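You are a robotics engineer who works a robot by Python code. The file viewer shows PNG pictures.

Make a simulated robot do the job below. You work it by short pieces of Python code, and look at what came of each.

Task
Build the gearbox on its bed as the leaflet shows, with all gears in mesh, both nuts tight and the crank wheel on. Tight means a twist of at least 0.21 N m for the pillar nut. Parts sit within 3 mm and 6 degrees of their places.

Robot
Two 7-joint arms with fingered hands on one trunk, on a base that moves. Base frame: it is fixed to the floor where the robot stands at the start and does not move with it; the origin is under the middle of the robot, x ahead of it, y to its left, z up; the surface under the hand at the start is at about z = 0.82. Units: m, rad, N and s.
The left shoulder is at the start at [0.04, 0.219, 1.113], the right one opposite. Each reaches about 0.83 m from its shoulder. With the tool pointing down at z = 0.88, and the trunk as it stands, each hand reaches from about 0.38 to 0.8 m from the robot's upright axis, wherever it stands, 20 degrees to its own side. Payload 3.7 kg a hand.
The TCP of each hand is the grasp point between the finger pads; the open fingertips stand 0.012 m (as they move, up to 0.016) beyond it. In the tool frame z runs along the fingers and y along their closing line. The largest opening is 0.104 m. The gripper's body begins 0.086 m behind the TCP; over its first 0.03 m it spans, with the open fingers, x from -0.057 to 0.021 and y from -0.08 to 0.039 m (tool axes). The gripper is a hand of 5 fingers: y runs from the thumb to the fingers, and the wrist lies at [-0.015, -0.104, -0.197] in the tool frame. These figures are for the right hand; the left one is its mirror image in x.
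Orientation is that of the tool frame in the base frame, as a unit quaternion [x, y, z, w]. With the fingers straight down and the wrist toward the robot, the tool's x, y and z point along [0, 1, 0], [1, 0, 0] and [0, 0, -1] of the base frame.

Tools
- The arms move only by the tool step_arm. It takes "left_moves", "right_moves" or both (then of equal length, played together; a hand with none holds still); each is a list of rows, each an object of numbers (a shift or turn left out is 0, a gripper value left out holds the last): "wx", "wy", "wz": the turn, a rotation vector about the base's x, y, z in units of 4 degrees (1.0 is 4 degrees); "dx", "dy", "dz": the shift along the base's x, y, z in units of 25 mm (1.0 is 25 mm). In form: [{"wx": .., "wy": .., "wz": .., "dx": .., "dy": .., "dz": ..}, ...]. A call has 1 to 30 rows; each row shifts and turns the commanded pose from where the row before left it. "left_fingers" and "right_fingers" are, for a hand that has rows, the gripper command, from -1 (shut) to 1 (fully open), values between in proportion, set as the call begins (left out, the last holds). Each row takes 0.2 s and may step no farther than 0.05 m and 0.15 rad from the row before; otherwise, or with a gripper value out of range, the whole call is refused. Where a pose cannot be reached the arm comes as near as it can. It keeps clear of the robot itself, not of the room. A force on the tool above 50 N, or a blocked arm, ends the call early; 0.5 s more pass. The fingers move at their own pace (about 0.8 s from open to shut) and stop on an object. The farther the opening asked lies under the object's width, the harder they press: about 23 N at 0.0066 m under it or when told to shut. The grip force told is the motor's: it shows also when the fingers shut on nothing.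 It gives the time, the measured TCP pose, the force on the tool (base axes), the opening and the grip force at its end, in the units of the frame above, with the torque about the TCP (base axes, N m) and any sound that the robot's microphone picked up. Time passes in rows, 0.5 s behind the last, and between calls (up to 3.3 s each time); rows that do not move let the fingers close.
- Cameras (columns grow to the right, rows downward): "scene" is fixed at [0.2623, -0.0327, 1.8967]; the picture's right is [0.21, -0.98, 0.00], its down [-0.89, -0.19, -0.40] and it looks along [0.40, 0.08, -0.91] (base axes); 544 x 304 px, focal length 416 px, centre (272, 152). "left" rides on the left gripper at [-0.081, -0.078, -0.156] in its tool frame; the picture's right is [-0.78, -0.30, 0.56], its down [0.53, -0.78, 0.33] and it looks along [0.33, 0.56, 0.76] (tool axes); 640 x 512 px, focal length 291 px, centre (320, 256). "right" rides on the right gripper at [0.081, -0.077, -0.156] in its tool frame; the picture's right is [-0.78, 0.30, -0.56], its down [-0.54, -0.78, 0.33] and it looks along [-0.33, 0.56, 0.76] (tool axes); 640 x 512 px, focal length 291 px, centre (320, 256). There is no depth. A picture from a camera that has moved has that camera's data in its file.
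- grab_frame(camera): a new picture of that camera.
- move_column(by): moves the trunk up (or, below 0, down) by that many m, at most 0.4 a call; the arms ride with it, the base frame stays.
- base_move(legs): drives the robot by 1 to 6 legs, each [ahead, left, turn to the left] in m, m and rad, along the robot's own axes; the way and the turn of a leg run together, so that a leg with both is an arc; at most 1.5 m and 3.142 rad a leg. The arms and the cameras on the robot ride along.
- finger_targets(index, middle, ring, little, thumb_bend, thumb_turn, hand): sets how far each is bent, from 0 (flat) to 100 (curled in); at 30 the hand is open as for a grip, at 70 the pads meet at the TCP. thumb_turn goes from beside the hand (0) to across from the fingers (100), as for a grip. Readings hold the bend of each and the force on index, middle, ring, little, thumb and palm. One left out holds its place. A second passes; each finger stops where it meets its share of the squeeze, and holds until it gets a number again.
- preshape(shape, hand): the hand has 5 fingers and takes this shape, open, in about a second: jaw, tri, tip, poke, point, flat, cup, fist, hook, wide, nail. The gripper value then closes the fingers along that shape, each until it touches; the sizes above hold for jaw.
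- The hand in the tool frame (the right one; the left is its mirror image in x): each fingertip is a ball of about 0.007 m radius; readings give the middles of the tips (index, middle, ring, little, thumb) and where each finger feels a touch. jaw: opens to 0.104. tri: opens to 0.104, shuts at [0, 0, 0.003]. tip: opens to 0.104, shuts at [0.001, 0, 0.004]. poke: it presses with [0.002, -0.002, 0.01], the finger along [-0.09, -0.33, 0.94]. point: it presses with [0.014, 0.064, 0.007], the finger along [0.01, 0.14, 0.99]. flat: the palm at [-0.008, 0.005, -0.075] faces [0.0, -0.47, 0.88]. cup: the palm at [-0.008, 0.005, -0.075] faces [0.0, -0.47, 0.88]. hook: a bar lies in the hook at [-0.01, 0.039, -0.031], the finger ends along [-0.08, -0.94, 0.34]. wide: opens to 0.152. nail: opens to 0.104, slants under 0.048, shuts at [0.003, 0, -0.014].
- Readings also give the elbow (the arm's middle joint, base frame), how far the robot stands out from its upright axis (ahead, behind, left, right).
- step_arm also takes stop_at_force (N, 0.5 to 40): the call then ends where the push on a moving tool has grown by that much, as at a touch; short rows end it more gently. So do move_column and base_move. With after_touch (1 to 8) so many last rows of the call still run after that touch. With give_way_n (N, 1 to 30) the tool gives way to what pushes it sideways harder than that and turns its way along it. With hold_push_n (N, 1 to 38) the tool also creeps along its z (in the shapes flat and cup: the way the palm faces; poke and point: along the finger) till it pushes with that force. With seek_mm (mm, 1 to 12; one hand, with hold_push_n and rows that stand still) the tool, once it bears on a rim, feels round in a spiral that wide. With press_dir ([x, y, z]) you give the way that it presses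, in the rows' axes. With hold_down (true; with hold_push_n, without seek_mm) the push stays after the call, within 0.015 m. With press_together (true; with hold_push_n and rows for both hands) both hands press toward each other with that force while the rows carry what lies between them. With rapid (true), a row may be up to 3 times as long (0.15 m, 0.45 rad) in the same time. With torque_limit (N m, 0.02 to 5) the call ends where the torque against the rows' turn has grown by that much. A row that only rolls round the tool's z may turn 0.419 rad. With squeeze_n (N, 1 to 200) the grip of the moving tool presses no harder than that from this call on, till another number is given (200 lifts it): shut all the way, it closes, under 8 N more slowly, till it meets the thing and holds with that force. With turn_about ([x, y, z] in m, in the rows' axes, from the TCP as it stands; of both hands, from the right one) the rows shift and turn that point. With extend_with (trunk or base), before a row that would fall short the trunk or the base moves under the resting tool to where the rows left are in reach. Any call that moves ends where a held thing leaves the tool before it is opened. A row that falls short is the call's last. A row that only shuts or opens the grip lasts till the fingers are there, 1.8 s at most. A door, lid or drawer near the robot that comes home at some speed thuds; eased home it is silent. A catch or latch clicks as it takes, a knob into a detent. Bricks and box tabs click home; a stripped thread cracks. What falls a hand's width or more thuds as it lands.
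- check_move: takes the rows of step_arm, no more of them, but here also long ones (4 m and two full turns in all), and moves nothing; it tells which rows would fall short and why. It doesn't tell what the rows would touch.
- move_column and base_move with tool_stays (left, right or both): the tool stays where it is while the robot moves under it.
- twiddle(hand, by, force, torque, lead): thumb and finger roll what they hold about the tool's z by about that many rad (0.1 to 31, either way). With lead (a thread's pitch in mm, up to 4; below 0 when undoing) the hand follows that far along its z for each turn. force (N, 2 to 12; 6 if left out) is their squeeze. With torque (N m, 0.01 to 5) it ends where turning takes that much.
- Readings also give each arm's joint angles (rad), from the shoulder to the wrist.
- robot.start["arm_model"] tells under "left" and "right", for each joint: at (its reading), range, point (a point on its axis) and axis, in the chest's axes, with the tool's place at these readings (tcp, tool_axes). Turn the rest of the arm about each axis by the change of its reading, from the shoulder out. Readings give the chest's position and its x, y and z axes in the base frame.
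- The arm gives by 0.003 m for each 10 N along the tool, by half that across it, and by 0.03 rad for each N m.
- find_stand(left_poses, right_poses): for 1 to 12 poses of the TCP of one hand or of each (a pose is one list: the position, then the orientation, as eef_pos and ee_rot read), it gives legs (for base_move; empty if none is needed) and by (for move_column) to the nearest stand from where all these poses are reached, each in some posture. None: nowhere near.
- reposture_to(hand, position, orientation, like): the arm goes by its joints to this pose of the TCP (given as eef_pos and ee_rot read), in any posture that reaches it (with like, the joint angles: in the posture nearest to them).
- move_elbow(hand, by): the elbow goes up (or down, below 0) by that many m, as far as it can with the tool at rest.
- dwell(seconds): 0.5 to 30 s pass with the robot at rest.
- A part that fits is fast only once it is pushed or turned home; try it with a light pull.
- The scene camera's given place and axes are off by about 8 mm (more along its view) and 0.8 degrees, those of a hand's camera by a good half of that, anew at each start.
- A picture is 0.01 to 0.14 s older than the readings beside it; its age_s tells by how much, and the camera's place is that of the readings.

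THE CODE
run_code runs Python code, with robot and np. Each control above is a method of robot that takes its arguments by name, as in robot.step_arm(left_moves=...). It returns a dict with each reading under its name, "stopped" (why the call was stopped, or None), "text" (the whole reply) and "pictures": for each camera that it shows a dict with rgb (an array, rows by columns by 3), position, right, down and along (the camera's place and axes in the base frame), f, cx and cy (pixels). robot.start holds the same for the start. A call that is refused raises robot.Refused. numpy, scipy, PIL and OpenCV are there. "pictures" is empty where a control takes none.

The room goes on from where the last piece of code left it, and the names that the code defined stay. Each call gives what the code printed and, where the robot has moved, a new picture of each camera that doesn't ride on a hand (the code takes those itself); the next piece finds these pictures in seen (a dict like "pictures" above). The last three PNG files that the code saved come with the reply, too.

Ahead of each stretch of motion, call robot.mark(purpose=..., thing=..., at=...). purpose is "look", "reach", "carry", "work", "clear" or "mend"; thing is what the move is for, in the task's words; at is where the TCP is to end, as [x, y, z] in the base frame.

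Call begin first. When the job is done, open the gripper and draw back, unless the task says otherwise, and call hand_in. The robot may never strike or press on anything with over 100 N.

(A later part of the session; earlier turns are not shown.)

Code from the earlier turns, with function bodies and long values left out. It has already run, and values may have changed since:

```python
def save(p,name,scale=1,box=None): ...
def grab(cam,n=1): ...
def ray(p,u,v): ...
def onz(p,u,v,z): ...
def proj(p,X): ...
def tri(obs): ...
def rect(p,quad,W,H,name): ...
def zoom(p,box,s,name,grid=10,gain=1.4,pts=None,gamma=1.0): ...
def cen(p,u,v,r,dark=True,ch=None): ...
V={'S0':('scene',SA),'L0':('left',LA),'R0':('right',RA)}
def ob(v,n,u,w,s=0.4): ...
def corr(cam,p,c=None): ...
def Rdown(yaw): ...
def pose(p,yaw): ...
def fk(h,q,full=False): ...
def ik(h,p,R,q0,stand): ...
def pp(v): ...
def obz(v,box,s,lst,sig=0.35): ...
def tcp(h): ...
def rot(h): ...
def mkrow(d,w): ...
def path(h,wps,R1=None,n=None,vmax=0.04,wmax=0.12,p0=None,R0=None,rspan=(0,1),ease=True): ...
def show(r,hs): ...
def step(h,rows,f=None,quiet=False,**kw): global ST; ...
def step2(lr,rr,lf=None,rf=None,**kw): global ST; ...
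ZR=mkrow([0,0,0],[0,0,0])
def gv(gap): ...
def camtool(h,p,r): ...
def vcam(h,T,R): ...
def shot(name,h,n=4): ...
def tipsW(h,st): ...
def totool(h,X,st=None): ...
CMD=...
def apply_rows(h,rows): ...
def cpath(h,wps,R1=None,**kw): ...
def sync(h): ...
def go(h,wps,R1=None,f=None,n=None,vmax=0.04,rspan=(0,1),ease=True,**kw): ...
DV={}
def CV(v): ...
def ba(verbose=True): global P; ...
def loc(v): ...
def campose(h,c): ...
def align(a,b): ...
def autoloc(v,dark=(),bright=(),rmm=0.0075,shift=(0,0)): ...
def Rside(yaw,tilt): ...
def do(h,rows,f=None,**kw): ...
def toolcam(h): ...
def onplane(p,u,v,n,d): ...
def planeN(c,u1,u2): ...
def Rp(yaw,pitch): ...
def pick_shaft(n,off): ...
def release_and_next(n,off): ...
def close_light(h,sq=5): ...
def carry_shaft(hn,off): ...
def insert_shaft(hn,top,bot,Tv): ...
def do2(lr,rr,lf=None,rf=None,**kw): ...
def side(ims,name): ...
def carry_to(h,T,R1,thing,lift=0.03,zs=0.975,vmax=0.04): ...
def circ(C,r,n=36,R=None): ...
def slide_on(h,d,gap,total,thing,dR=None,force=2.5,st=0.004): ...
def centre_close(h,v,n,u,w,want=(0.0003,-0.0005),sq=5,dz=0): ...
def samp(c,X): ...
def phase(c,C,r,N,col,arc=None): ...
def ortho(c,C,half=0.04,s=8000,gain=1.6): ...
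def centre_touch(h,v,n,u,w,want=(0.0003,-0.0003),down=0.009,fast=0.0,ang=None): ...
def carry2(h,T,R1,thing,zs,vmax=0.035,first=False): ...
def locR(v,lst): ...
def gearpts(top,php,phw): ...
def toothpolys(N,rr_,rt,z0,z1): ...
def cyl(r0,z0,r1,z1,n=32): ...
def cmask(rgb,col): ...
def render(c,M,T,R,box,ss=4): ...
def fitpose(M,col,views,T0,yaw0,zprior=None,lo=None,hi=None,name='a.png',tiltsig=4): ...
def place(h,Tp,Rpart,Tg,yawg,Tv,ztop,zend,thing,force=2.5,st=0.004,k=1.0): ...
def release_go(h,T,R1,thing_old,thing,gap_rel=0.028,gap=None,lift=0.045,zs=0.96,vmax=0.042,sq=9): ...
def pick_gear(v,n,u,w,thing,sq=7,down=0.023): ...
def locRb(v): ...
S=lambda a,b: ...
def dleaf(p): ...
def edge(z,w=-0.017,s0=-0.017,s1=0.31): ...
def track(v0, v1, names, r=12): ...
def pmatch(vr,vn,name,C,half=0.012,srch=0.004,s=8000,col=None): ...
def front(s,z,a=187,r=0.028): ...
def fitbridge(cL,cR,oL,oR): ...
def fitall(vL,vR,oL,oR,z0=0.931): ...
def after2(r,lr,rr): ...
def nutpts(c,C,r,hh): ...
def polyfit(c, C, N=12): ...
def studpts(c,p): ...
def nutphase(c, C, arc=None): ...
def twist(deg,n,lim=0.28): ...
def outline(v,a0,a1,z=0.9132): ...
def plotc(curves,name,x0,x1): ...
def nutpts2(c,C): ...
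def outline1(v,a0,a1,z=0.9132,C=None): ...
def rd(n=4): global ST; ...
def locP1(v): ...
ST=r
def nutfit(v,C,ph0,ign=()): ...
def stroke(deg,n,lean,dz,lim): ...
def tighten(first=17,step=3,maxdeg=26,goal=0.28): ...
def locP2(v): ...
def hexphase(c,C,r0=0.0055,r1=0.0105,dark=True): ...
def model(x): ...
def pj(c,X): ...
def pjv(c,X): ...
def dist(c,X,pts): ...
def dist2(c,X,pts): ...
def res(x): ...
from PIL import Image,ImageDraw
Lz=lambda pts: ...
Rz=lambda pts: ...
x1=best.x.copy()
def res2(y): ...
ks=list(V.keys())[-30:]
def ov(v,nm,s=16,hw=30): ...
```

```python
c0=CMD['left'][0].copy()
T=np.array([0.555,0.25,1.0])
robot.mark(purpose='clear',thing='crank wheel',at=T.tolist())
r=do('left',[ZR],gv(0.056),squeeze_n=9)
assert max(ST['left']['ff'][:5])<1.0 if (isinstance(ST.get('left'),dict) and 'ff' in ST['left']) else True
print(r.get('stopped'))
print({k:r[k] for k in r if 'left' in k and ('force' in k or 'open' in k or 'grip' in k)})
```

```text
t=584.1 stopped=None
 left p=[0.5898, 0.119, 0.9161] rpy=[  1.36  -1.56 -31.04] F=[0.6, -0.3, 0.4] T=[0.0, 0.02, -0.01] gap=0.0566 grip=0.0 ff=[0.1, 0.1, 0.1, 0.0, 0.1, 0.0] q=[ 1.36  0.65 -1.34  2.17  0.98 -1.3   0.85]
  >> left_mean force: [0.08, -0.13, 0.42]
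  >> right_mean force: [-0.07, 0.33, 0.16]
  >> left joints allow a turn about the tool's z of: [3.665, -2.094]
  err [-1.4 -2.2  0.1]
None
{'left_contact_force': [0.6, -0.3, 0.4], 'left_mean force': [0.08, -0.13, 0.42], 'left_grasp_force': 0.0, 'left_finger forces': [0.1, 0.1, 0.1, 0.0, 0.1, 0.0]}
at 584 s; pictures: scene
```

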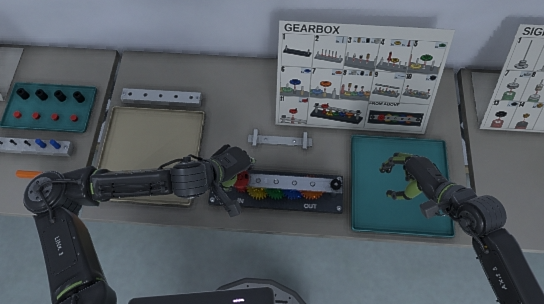

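```python
c0=CMD['left'][0].copy()
B=np.array([c0,c0+[0,0,0.075],c0+[0,0.0,0.095],T])
ts=np.array([0,0.06,0.15,0.27,0.41,0.56,0.70,0.82,0.92,0.98,1.0])
pts=np.array([(1-t)**3*B[0]+3*t*(1-t)**2*B[1]+3*t*t*(1-t)*B[2]+t**3*B[3] for t in ts])
print(np.round(pts,3))
ds=np.diff(pts,axis=0);assert np.linalg.norm(ds,axis=1).max()<0.048
rows=[mkrow(d,(0,0,0)) for d in ds]
robot.mark(purpose='clear',thing='crank wheel',at=T.tolist())
r=do('left',rows,1.0)
shot('L134','left');shot('R134','right')
zoom(V['L134'][1],(300,0,640,340),3,'a.png',grid=50)
zoom(V['R134'][1],(0,120,300,400),3.3,'b.png',grid=50)
g=robot.grab_frame(camera='scene')['pictures']['scene']
zoom(g,(195,150,355,230),6,'c.png',grid=50)
```

```text
[[0.591 0.121 0.916]
 [0.591 0.121 0.929]
 [0.591 0.122 0.946]
 [0.59  0.124 0.965]
 [0.589 0.13  0.982]
 [0.585 0.144 0.994]
 [0.579 0.165 1.001]
 [0.571 0.192 1.003]
 [0.563 0.222 1.002]
 [0.557 0.242 1.001]
 [0.555 0.25  1.   ]]
t=586.6 stopped=None
 left p=[0.5527, 0.2479, 1.0009] rpy=[  1.46  -1.61 -30.94] F=[0.6, -0.1, -0.2] T=[0.0, 0.02, 0.01] gap=0.0966 grip=0.1 ff=[0.0, 0.1, 0.1, 0.0, 0.0, 0.0] q=[ 1.46  1.09 -1.1   2.27  1.42 -1.3   0.52]
  >> left joints allow a turn about the tool's z of: [3.491, -2.793]
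  err [-2.3 -2.1  0.9]
at 590 s; pictures: scene, a.png, b.png, c.png
```

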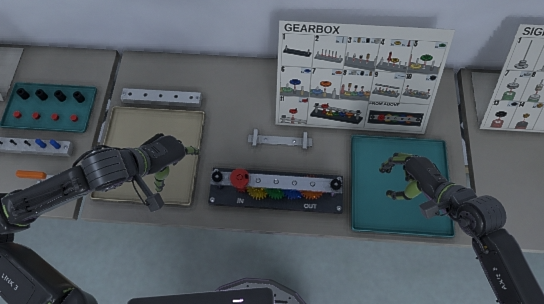

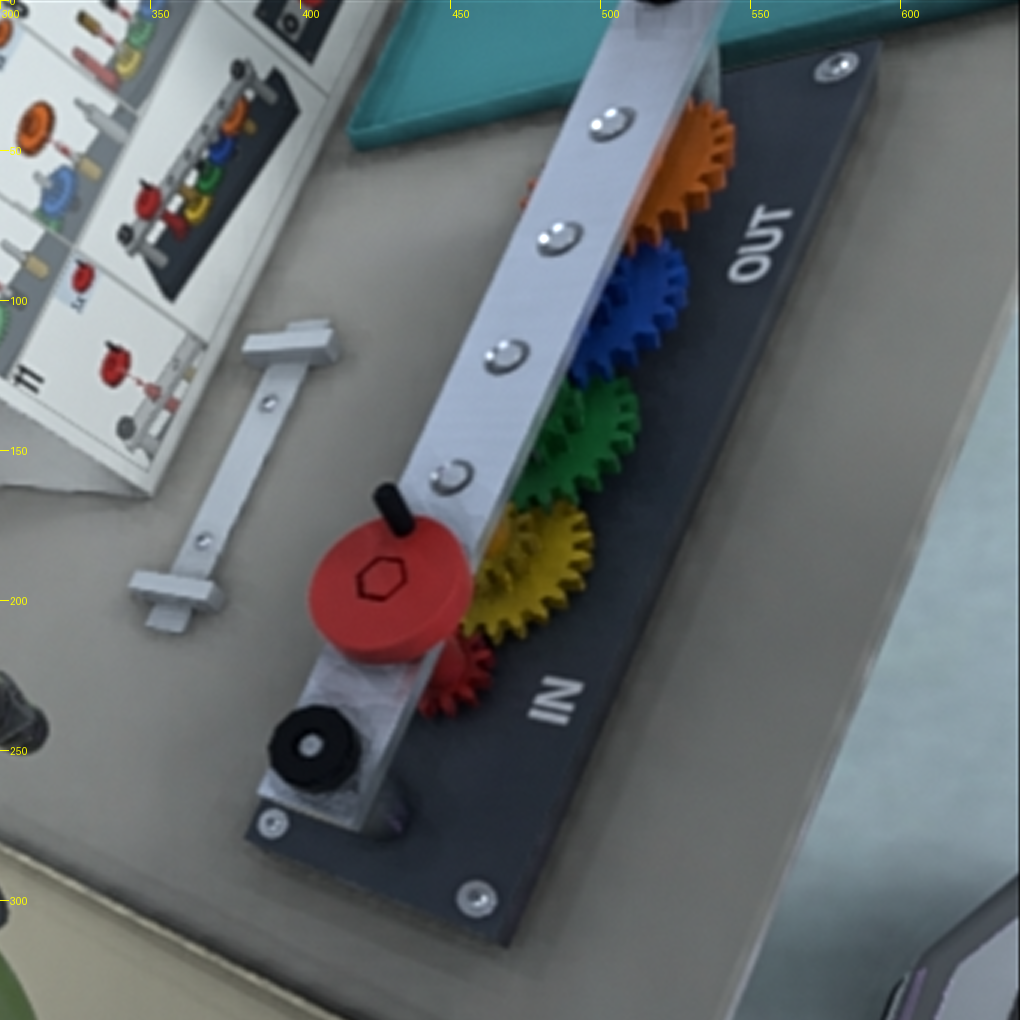

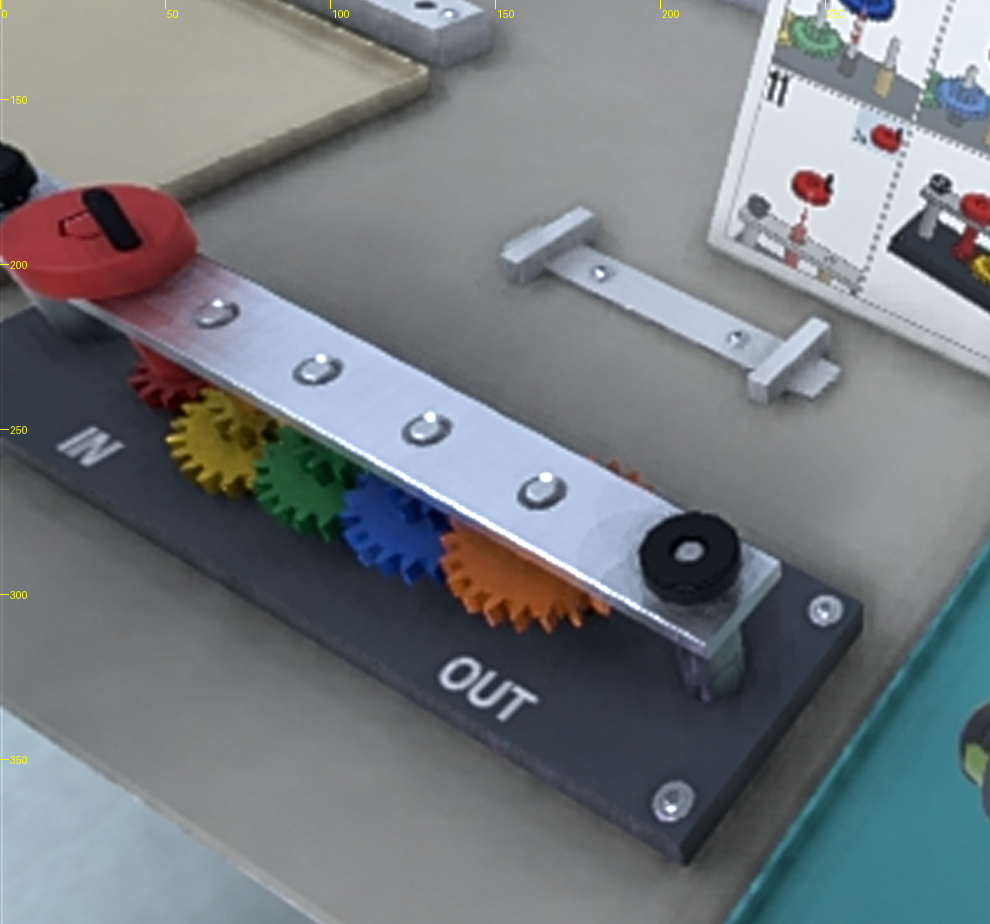

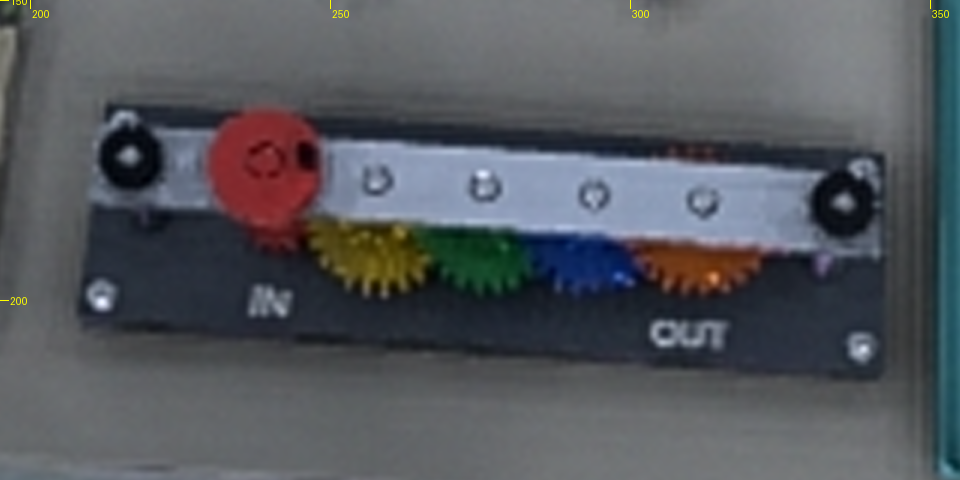

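```python
obz('L134',(300,0),3,[('s2',451,476),('s3',506,356),('s4',559,238),('s5',611,123),('bs4',836,66),('bs2',477,899),('bs1',273,823),('p1',310,745)]);loc('L134')
obz('R134',(0,120),3.3,[('s2',215,313),('s3',319,369),('s4',427,429),('s5',541,490),('p2',689,551),('bs3',825,609),('bs4',672,802)]);loc('R134')
cl=CV('L134');cr=CV('R134')
print(tri([(cl,300+382/3,578/3),(cr,83/3.3,120+227/3.3)]))
x=x1.copy();x[:5]=[0.5884,0.1204,0.9153,0,0];x[5]=np.radians(8)
t,b,h,hb,b0,b1=model(x);pts=np.r_[t[::20],b[::20],h,[b0],[b1]]
box=(390,150,470,230);zoom(V['L134'][1],box,12,'a.png',grid=10,gain=1.8)
im=Image.open('a.png').convert('RGB');d=ImageDraw.Draw(im)
for q in (pjv(cl,pts)-box[:2])*12: d.ellipse([q[0]-2,q[1]-2,q[0]+2,q[1]+2],fill=(0,255,255))
im.save('a.png')
Image.fromarray(np.hstack([V['L134'][1]['rgb'],V['R134'][1]['rgb']]).astype('uint8')).save('b.png')
```

```text
L134 loc [ 1.2 -0.4 -0.7  1.6 -2.2  1.3] res {'s2': 0.4, 's3': 0.2, 's4': 0.3, 's5': 0.4, 'bs4': 0.6, 'bs2': 0.3, 'bs1': 0.2, 'p1': 0.5}
R134 loc [ 0.9  0.3 -0.3  1.4 -2.3 -2.4] res {'s2': 0.3, 's3': 0.2, 's4': 0.3, 's5': 0.2, 'p2': 0.4, 'bs3': 0.2, 'bs4': 0.5}
(array([0.58670814, 0.12061551, 0.91574212]), [array([1. , 0.3]), array([ 0.6, -0.7])])
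at 590 s; pictures: a.png, b.png
```

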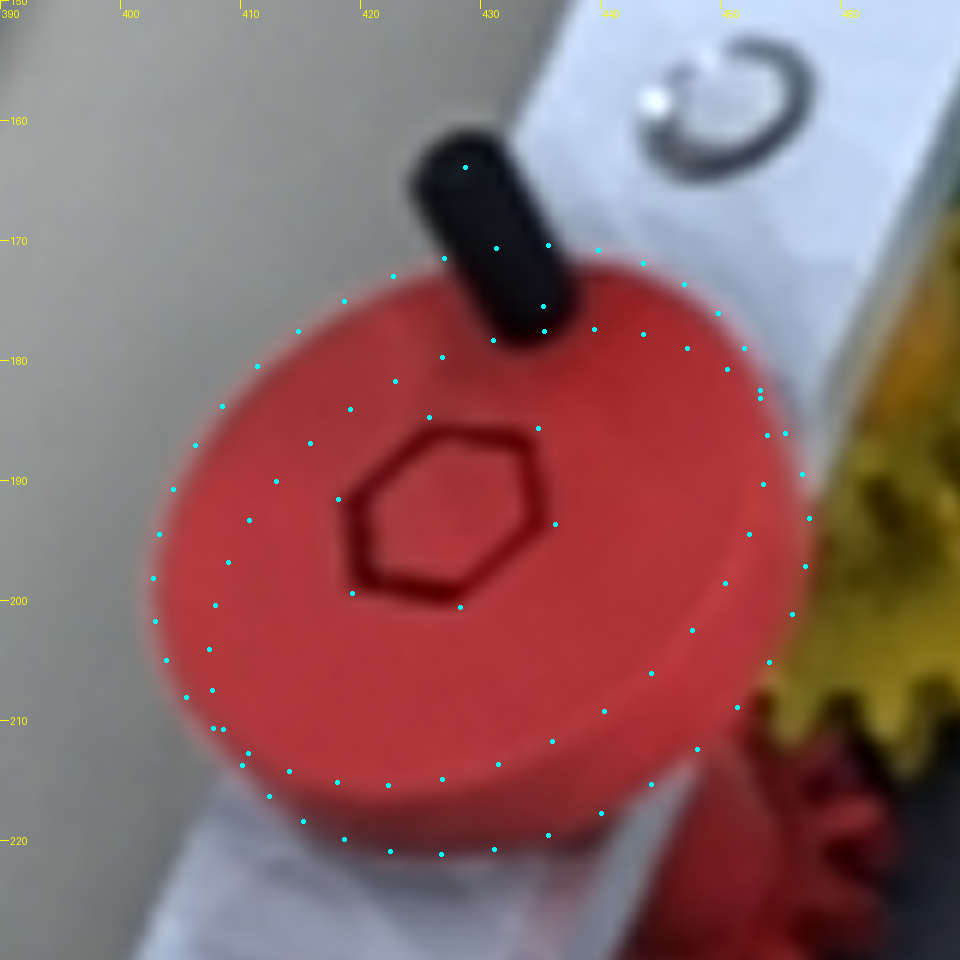

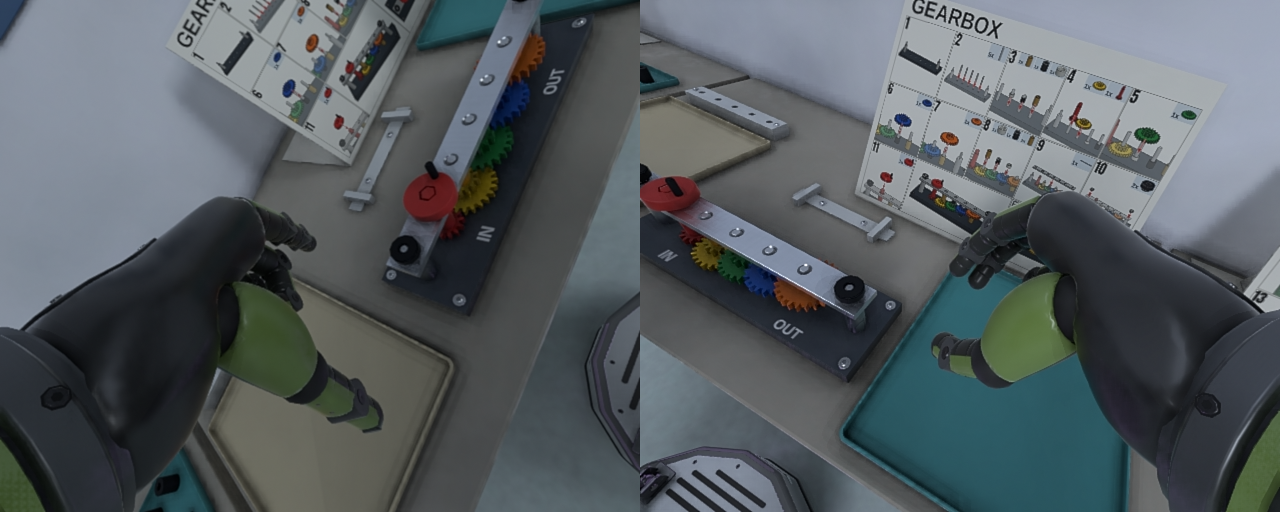

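Request:
hand_in()

```text
Handed in.
```

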